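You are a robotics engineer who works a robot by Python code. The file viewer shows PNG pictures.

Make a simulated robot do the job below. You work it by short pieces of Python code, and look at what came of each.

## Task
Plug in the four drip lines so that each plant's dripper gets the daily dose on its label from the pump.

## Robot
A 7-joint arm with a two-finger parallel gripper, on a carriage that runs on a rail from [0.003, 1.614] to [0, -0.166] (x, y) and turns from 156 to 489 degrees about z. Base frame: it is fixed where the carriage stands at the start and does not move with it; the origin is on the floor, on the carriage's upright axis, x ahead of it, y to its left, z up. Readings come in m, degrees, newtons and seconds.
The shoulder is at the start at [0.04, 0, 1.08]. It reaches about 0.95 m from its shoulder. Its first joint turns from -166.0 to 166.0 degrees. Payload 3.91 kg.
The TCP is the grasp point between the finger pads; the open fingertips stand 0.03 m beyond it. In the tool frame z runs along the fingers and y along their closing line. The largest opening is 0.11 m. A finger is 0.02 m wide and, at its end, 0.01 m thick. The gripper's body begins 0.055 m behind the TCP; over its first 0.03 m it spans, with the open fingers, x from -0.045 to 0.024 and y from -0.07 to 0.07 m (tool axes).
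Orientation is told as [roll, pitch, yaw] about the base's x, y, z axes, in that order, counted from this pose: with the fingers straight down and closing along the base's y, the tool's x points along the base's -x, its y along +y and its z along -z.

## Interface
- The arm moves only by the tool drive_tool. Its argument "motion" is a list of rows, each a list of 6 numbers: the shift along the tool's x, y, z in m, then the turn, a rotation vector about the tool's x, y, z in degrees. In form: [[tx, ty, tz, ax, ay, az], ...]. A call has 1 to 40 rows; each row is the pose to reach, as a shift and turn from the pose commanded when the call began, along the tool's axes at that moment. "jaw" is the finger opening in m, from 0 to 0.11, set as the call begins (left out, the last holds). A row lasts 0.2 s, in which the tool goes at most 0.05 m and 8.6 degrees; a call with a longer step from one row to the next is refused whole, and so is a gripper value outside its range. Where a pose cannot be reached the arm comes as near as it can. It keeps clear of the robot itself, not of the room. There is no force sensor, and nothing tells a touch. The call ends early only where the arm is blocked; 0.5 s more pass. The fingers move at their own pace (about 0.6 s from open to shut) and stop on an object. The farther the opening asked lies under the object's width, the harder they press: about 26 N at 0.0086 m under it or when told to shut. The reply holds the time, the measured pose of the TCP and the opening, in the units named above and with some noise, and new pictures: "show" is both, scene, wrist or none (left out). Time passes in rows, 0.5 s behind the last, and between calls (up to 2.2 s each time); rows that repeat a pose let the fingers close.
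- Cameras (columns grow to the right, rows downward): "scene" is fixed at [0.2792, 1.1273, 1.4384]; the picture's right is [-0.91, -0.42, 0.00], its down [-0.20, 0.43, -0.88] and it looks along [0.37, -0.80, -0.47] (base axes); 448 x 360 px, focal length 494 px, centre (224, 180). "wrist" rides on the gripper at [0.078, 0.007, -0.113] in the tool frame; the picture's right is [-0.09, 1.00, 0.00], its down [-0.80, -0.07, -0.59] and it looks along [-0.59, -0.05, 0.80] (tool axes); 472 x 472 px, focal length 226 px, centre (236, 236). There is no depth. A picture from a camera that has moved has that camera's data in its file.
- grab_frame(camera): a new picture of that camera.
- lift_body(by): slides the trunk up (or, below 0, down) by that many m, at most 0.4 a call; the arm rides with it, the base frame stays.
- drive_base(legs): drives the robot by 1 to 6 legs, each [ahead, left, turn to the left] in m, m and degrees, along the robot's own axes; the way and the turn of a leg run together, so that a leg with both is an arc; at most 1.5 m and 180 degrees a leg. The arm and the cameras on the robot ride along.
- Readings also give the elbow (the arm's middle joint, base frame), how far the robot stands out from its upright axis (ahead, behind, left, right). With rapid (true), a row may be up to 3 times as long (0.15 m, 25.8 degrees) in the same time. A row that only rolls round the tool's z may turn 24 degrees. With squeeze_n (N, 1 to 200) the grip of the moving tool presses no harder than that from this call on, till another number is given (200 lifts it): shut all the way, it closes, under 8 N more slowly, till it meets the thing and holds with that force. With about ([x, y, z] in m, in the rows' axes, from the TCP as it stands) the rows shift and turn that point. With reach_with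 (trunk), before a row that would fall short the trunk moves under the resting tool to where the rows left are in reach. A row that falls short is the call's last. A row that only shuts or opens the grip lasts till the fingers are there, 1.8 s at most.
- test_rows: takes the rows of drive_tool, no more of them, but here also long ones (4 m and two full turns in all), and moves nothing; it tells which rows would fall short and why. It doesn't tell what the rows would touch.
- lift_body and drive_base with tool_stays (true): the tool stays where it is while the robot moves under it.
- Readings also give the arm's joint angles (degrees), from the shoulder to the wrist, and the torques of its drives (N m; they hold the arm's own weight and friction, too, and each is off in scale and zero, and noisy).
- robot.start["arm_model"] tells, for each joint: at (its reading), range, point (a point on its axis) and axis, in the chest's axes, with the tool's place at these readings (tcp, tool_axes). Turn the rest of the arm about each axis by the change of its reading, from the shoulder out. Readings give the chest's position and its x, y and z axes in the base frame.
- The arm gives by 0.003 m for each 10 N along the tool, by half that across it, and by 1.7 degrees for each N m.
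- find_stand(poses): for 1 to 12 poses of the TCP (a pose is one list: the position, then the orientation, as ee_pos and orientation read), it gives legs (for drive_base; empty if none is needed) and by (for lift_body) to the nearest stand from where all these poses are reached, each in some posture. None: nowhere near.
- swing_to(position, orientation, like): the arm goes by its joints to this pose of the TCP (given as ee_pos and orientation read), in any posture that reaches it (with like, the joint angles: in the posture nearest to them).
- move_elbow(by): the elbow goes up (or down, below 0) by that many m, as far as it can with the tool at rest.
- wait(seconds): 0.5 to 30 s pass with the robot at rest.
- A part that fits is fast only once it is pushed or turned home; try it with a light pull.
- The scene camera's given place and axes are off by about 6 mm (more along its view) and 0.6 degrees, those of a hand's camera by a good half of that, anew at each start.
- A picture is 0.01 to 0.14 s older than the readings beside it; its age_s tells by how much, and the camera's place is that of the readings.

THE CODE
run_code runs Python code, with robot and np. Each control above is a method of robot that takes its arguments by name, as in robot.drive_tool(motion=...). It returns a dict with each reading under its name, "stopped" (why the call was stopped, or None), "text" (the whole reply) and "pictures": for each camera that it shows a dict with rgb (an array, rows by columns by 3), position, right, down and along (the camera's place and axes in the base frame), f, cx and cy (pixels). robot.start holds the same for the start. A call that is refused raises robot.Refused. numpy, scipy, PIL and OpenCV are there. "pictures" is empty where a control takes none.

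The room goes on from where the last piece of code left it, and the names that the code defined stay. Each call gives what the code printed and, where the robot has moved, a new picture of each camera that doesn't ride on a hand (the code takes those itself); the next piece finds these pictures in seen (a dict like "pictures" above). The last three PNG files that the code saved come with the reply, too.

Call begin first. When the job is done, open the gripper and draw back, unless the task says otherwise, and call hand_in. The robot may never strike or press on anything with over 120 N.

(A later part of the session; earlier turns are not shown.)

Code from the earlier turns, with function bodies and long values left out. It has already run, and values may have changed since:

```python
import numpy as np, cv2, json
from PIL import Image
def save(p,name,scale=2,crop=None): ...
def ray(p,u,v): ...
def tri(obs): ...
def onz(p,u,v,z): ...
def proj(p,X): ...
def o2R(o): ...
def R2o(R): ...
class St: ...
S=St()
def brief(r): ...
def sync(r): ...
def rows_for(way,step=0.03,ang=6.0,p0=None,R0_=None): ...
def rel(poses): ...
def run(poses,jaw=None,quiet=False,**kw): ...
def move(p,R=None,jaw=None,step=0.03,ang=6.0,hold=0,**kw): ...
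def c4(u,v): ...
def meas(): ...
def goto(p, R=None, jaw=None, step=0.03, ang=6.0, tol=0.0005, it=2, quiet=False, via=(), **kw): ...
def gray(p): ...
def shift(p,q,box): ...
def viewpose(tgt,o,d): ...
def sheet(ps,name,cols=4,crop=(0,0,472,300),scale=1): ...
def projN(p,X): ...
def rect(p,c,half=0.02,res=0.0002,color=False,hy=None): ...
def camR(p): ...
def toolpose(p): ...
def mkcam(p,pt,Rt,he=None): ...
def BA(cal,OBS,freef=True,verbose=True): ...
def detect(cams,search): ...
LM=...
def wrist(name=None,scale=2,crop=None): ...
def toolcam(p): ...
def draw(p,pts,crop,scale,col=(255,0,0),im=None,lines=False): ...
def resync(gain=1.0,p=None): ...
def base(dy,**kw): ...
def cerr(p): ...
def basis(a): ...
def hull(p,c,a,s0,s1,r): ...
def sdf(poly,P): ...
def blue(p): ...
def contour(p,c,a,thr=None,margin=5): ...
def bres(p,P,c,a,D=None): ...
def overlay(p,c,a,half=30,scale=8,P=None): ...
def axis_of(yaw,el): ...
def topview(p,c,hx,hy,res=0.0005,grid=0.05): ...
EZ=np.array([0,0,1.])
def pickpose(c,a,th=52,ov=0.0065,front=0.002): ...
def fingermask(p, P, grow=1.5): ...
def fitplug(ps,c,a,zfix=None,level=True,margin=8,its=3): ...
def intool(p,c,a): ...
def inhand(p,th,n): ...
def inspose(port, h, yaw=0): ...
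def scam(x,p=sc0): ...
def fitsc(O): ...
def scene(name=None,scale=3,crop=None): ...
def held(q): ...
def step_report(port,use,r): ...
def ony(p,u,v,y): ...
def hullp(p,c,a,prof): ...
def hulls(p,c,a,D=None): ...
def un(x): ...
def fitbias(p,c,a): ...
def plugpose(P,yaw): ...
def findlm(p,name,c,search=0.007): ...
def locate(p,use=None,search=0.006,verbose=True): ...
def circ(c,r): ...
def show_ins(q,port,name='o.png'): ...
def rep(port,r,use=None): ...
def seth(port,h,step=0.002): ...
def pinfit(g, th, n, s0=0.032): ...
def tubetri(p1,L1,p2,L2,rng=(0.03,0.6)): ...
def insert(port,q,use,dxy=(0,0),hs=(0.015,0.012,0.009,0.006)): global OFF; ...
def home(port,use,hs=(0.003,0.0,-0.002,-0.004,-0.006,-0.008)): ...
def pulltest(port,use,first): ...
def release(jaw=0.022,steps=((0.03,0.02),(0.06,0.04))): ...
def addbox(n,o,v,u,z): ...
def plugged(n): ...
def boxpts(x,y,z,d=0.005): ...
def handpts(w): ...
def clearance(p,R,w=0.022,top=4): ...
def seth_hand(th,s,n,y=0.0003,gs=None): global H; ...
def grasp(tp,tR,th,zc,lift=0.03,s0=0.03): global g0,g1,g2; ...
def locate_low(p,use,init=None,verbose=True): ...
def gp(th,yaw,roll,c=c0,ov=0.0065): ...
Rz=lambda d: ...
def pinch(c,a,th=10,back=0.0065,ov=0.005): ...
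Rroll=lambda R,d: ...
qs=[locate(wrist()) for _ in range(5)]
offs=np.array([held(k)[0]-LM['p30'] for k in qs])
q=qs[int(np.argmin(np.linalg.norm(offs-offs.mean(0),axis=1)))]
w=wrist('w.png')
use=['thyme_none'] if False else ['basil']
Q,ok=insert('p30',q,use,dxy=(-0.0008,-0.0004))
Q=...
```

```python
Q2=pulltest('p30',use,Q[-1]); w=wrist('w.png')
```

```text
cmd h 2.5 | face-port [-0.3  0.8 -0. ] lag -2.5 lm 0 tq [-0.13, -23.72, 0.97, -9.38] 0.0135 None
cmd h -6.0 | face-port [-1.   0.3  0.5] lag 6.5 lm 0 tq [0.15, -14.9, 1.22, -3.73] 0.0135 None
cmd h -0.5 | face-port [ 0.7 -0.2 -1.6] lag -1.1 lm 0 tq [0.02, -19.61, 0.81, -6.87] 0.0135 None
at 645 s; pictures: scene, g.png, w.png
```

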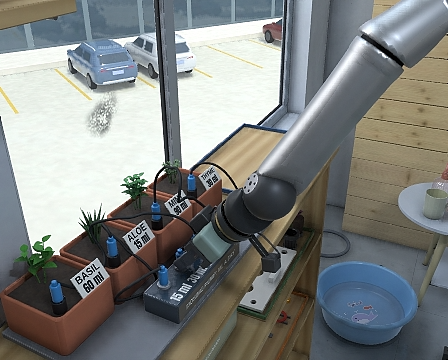

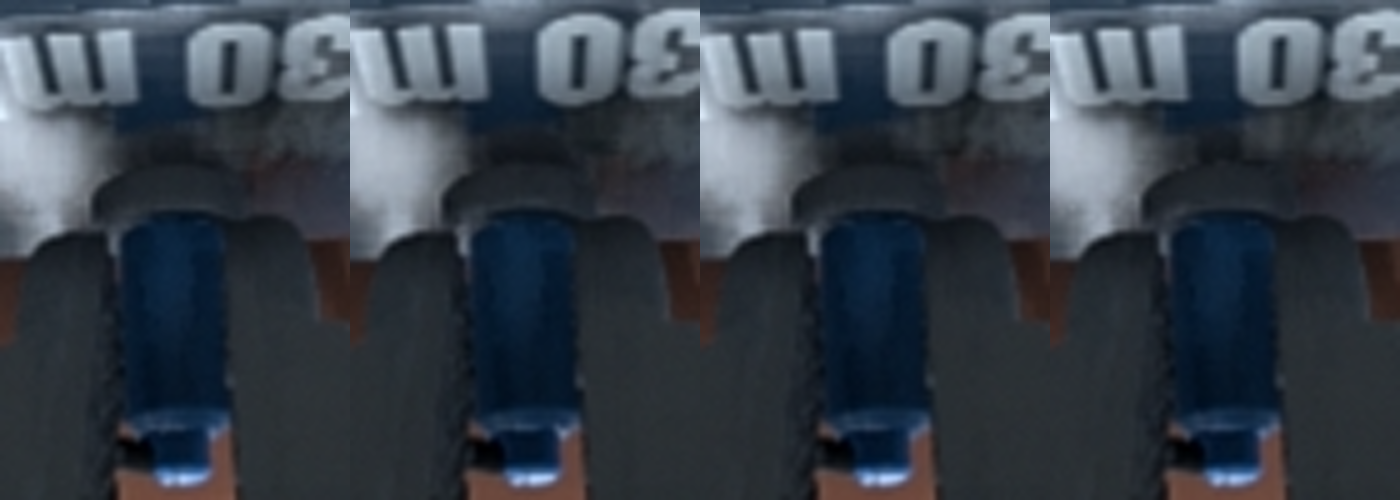

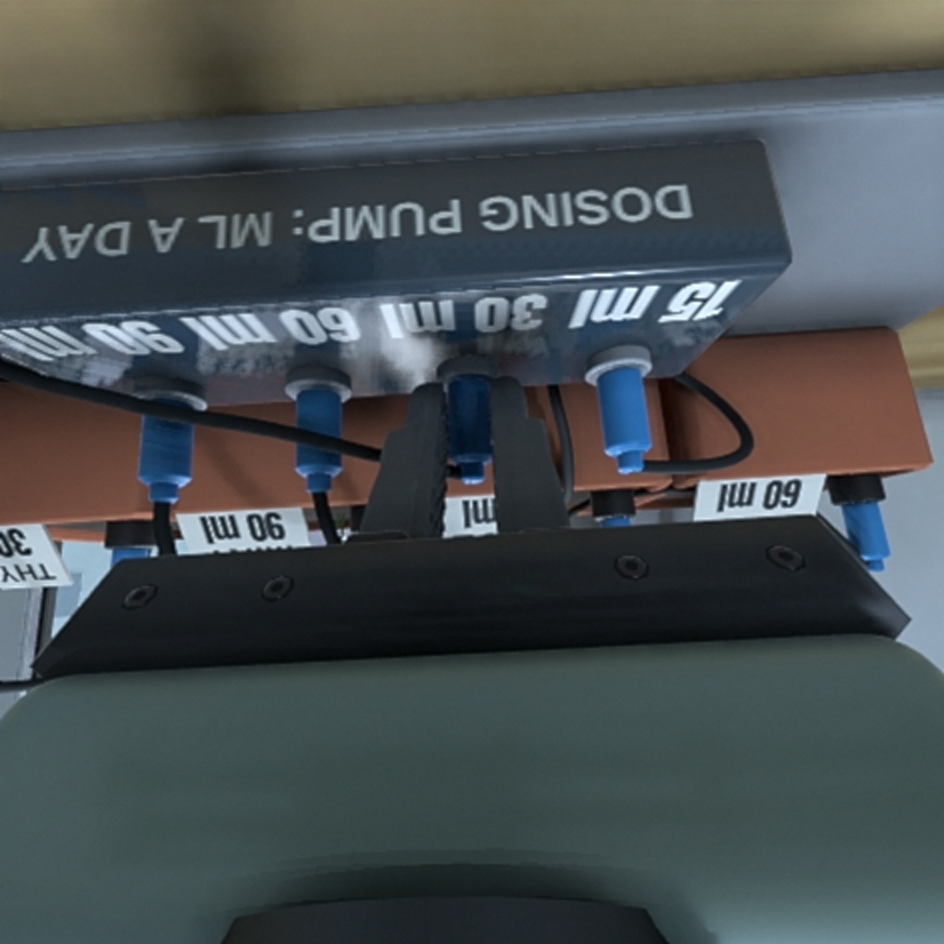

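```python
r=release(0.022,((0.035,0.008),)); plugged('p30'); wa=wrist()
r=move(S.p+[-0.03,0,0.012],step=0.008,hold=1); wb=wrist()
sheet([wa,wb],'g.png',2,(0,60,472,300),2)
s=scene('s.png',4,(0,130,280,360))
```

```text
t 648.8 pos [0.563, 0.5358, 0.9495] ori [0.1, -41.7, -0.3] w 0.0221 q [-14.9, 29.5, 13.4, 119.9, 70.8, -24.8, -51.8] stopped None
   err mm [-1.7 -0.3 -0.1] deg [ 0.08  0.3  -0.23]
at 649 s; pictures: scene, g.png, s.png
```

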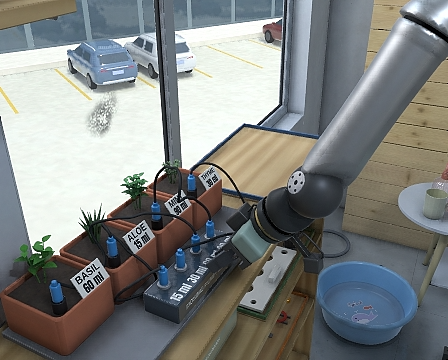

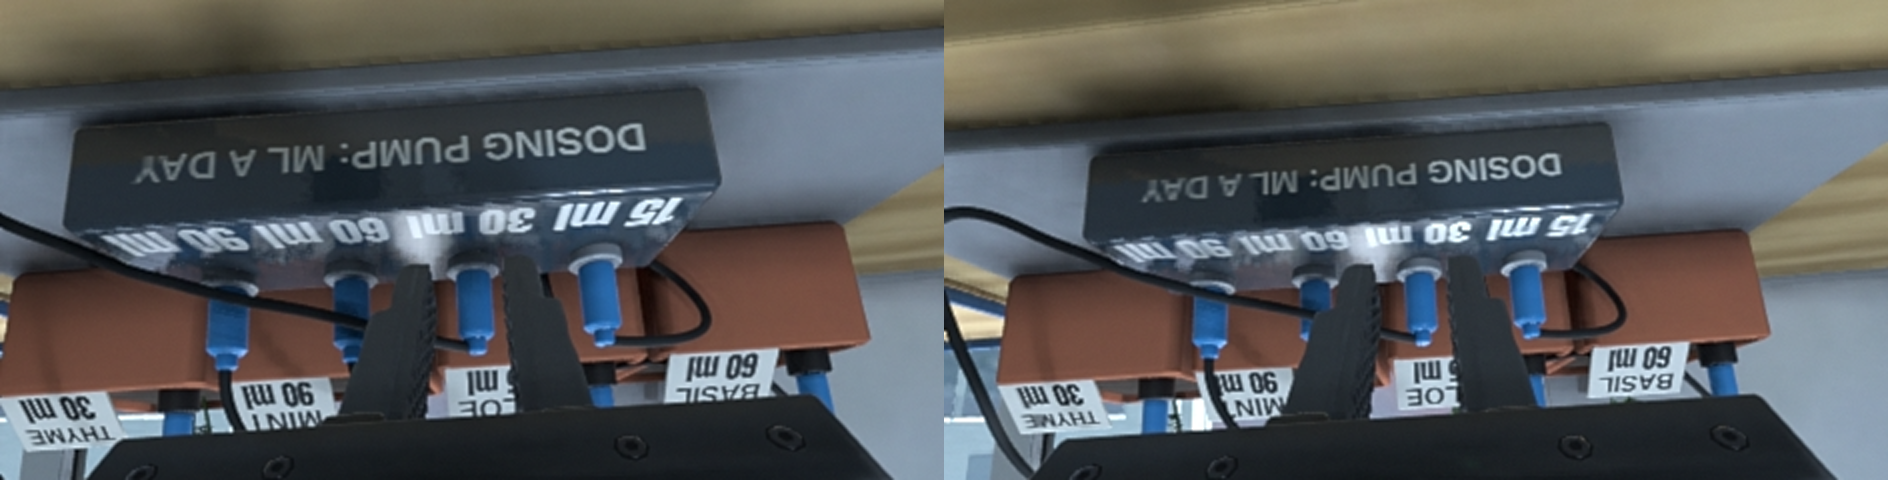

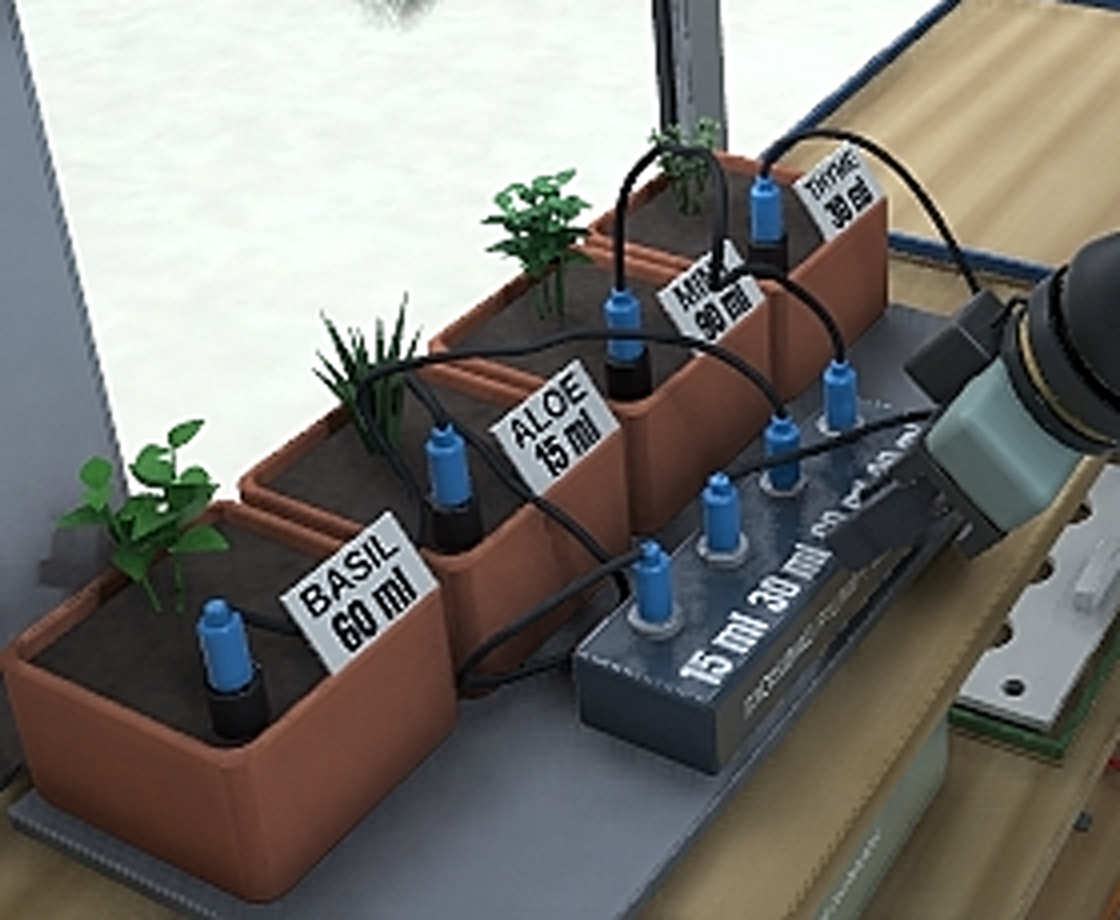

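```python
r=move([0.535,0.537,1.02],S.R,step=0.012,hold=1)
r=run([(S.p,S.R)]*4,jaw=0.10,quiet=True)
wf=wrist('w.png'); sf=scene()
rows=[]
for p_,half,sc in ((wf,22,5),(sf,16,7)):
    ims=[]
    for n in LM:
        im=overlay(p_,LM[n],-EZ,half,sc); im=cv2.resize(im,(224,224)); cv2.putText(im,n,(4,16),0,0.6,(255,255,0),2); ims.append(im)
    rows.append(np.hstack(ims))
Image.fromarray(np.vstack(rows)).save('o.png')
```

```text
t 650.8 pos [0.5343, 0.5377, 1.0192] ori [0.1, -41.7, -0.3] w 0.0221 q [-16.3, 18.2, 13.7, 122.6, 92.3, -23.3, -71.4] stopped None
   err mm [-0.7  0.7 -0.8] deg [ 0.08  0.3  -0.23]
at 652 s; pictures: scene, w.png, o.png
```

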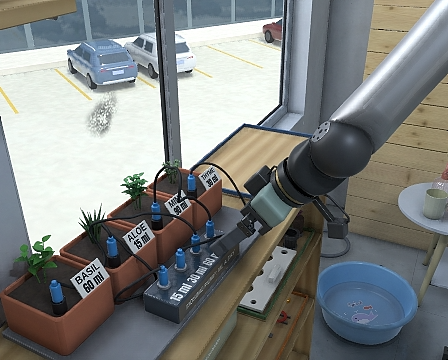

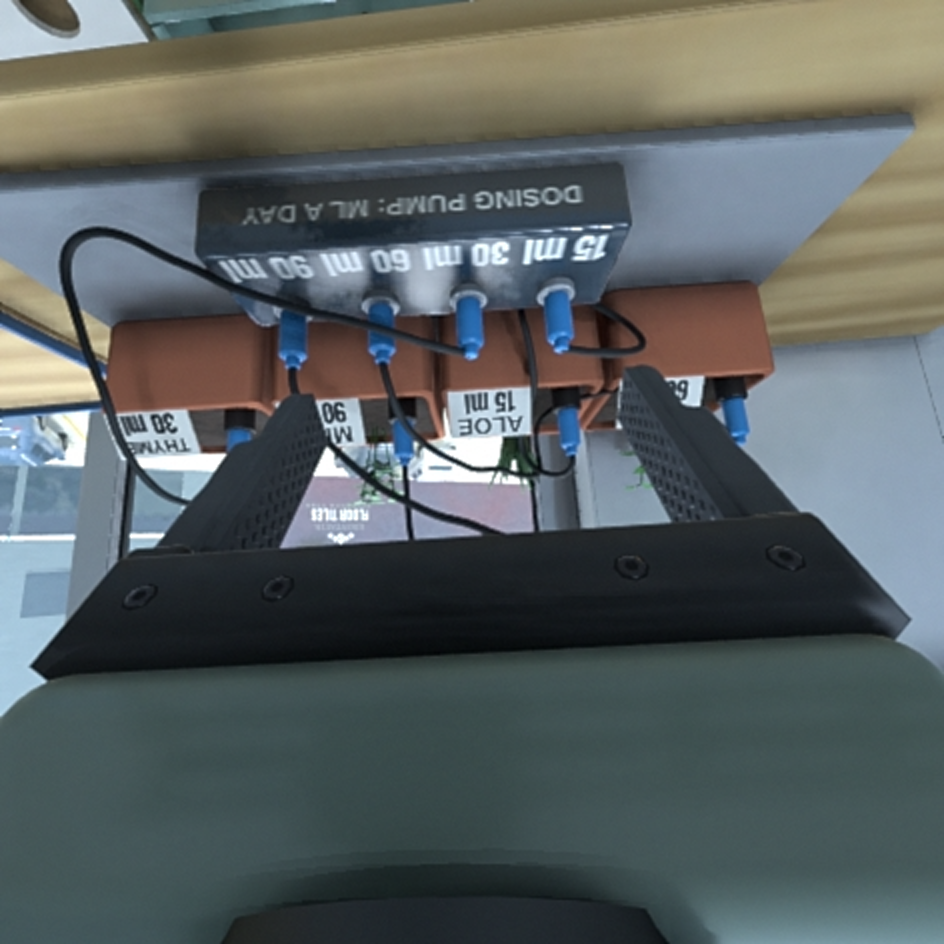

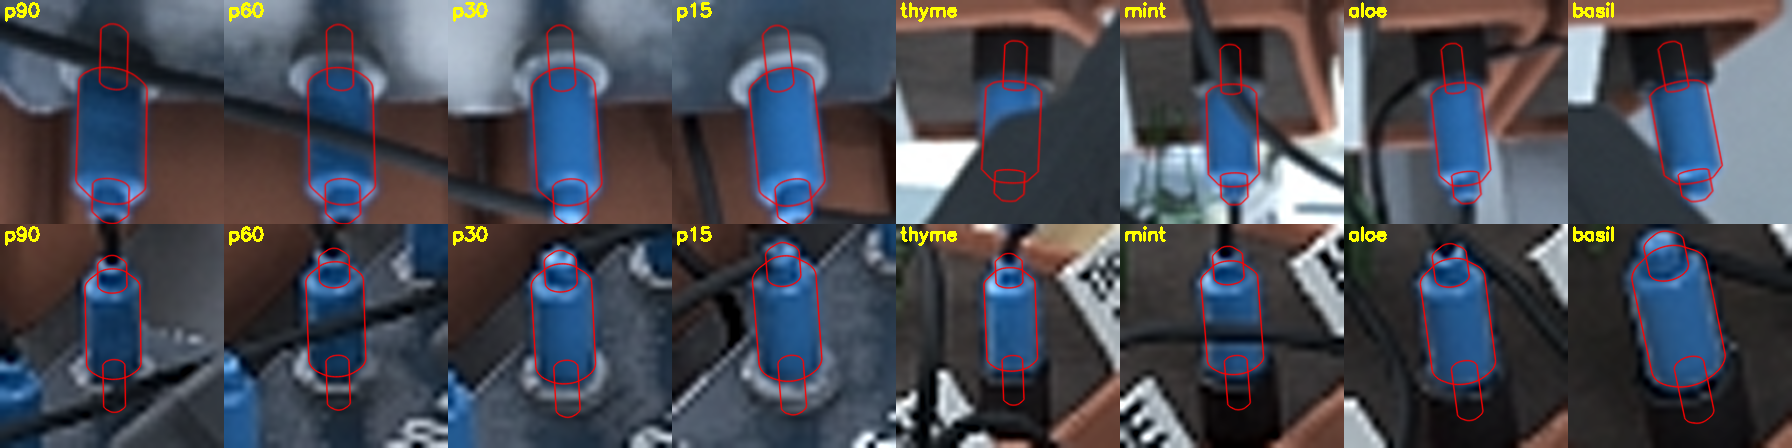

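```python
tgt=(np.array([0.46,0.42,1.20]),o2R([0,-30,0]))
t=robot.test_rows(motion=rel(rows_for([tgt],0.02))); print(t['text'])
if 'every row' in t['text']: r=move(*tgt,step=0.02,hold=1)
r=robot.wait(seconds=3); brief(r)
sf=robot.grab_frame(camera='scene')['pictures']['scene']['rgb']; s0_=robot.start['pictures']['scene']['rgb']
Image.fromarray(np.hstack([cv2.resize(i.astype(np.uint8),None,fx=2,fy=2,interpolation=cv2.INTER_CUBIC) for i in (s0_,sf)])).save('s.png')
s=scene('g.png',4,(0,120,290,360))
```

```text
every row is in reach
t 655.3 pos [0.4621, 0.4195, 1.2002] ori [0.1, -29.8, -0.1] w 0.1003 q [-31.1, -9.7, -15.4, 117.8, 164.5, -43.6, -154.8] stopped None
   err mm [ 2.1 -0.5  0.2] deg [ 0.09  0.2  -0.05]
t 658.3 pos [0.4621, 0.4196, 1.2002] ori [0.1, -29.8, -0.1] w 0.1003 q [-31.0, -9.7, -15.3, 117.8, 164.4, -43.6, -154.8] stopped None
at 658 s; pictures: scene, s.png, g.png
```

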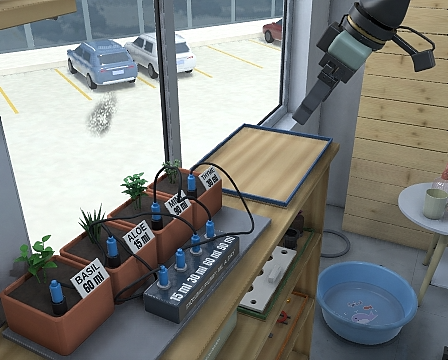

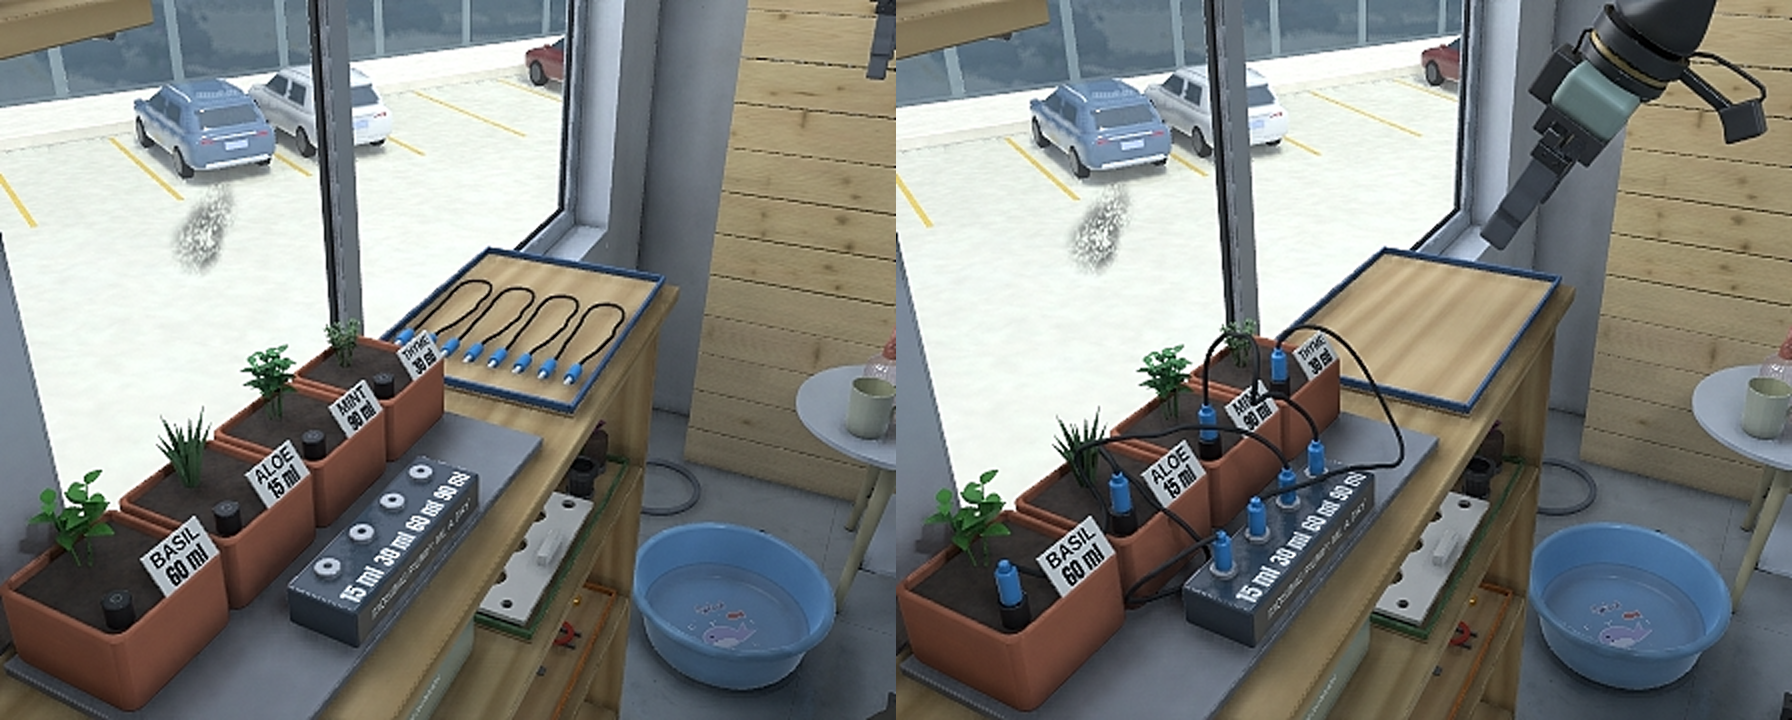

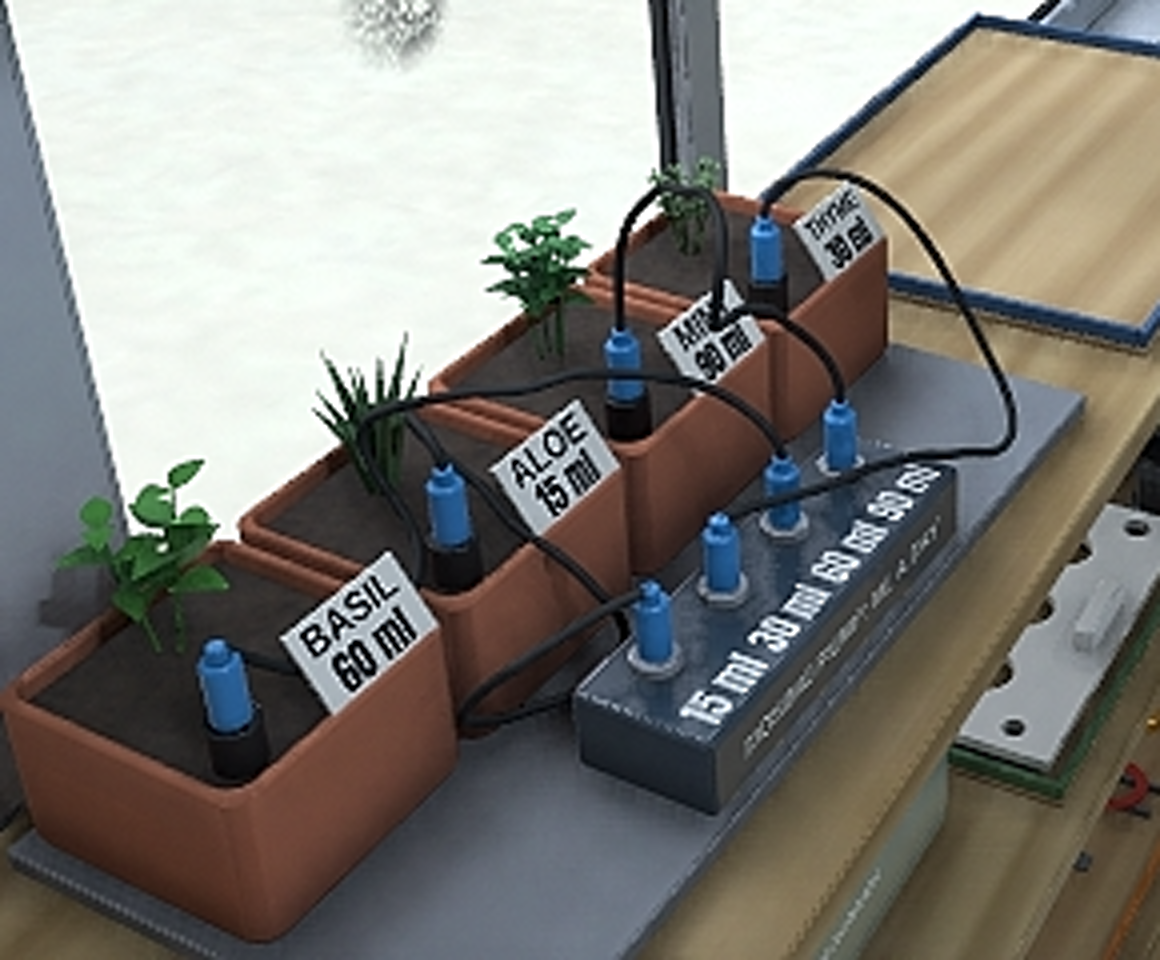

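Request:
hand_in()

```text
Handed in.
```

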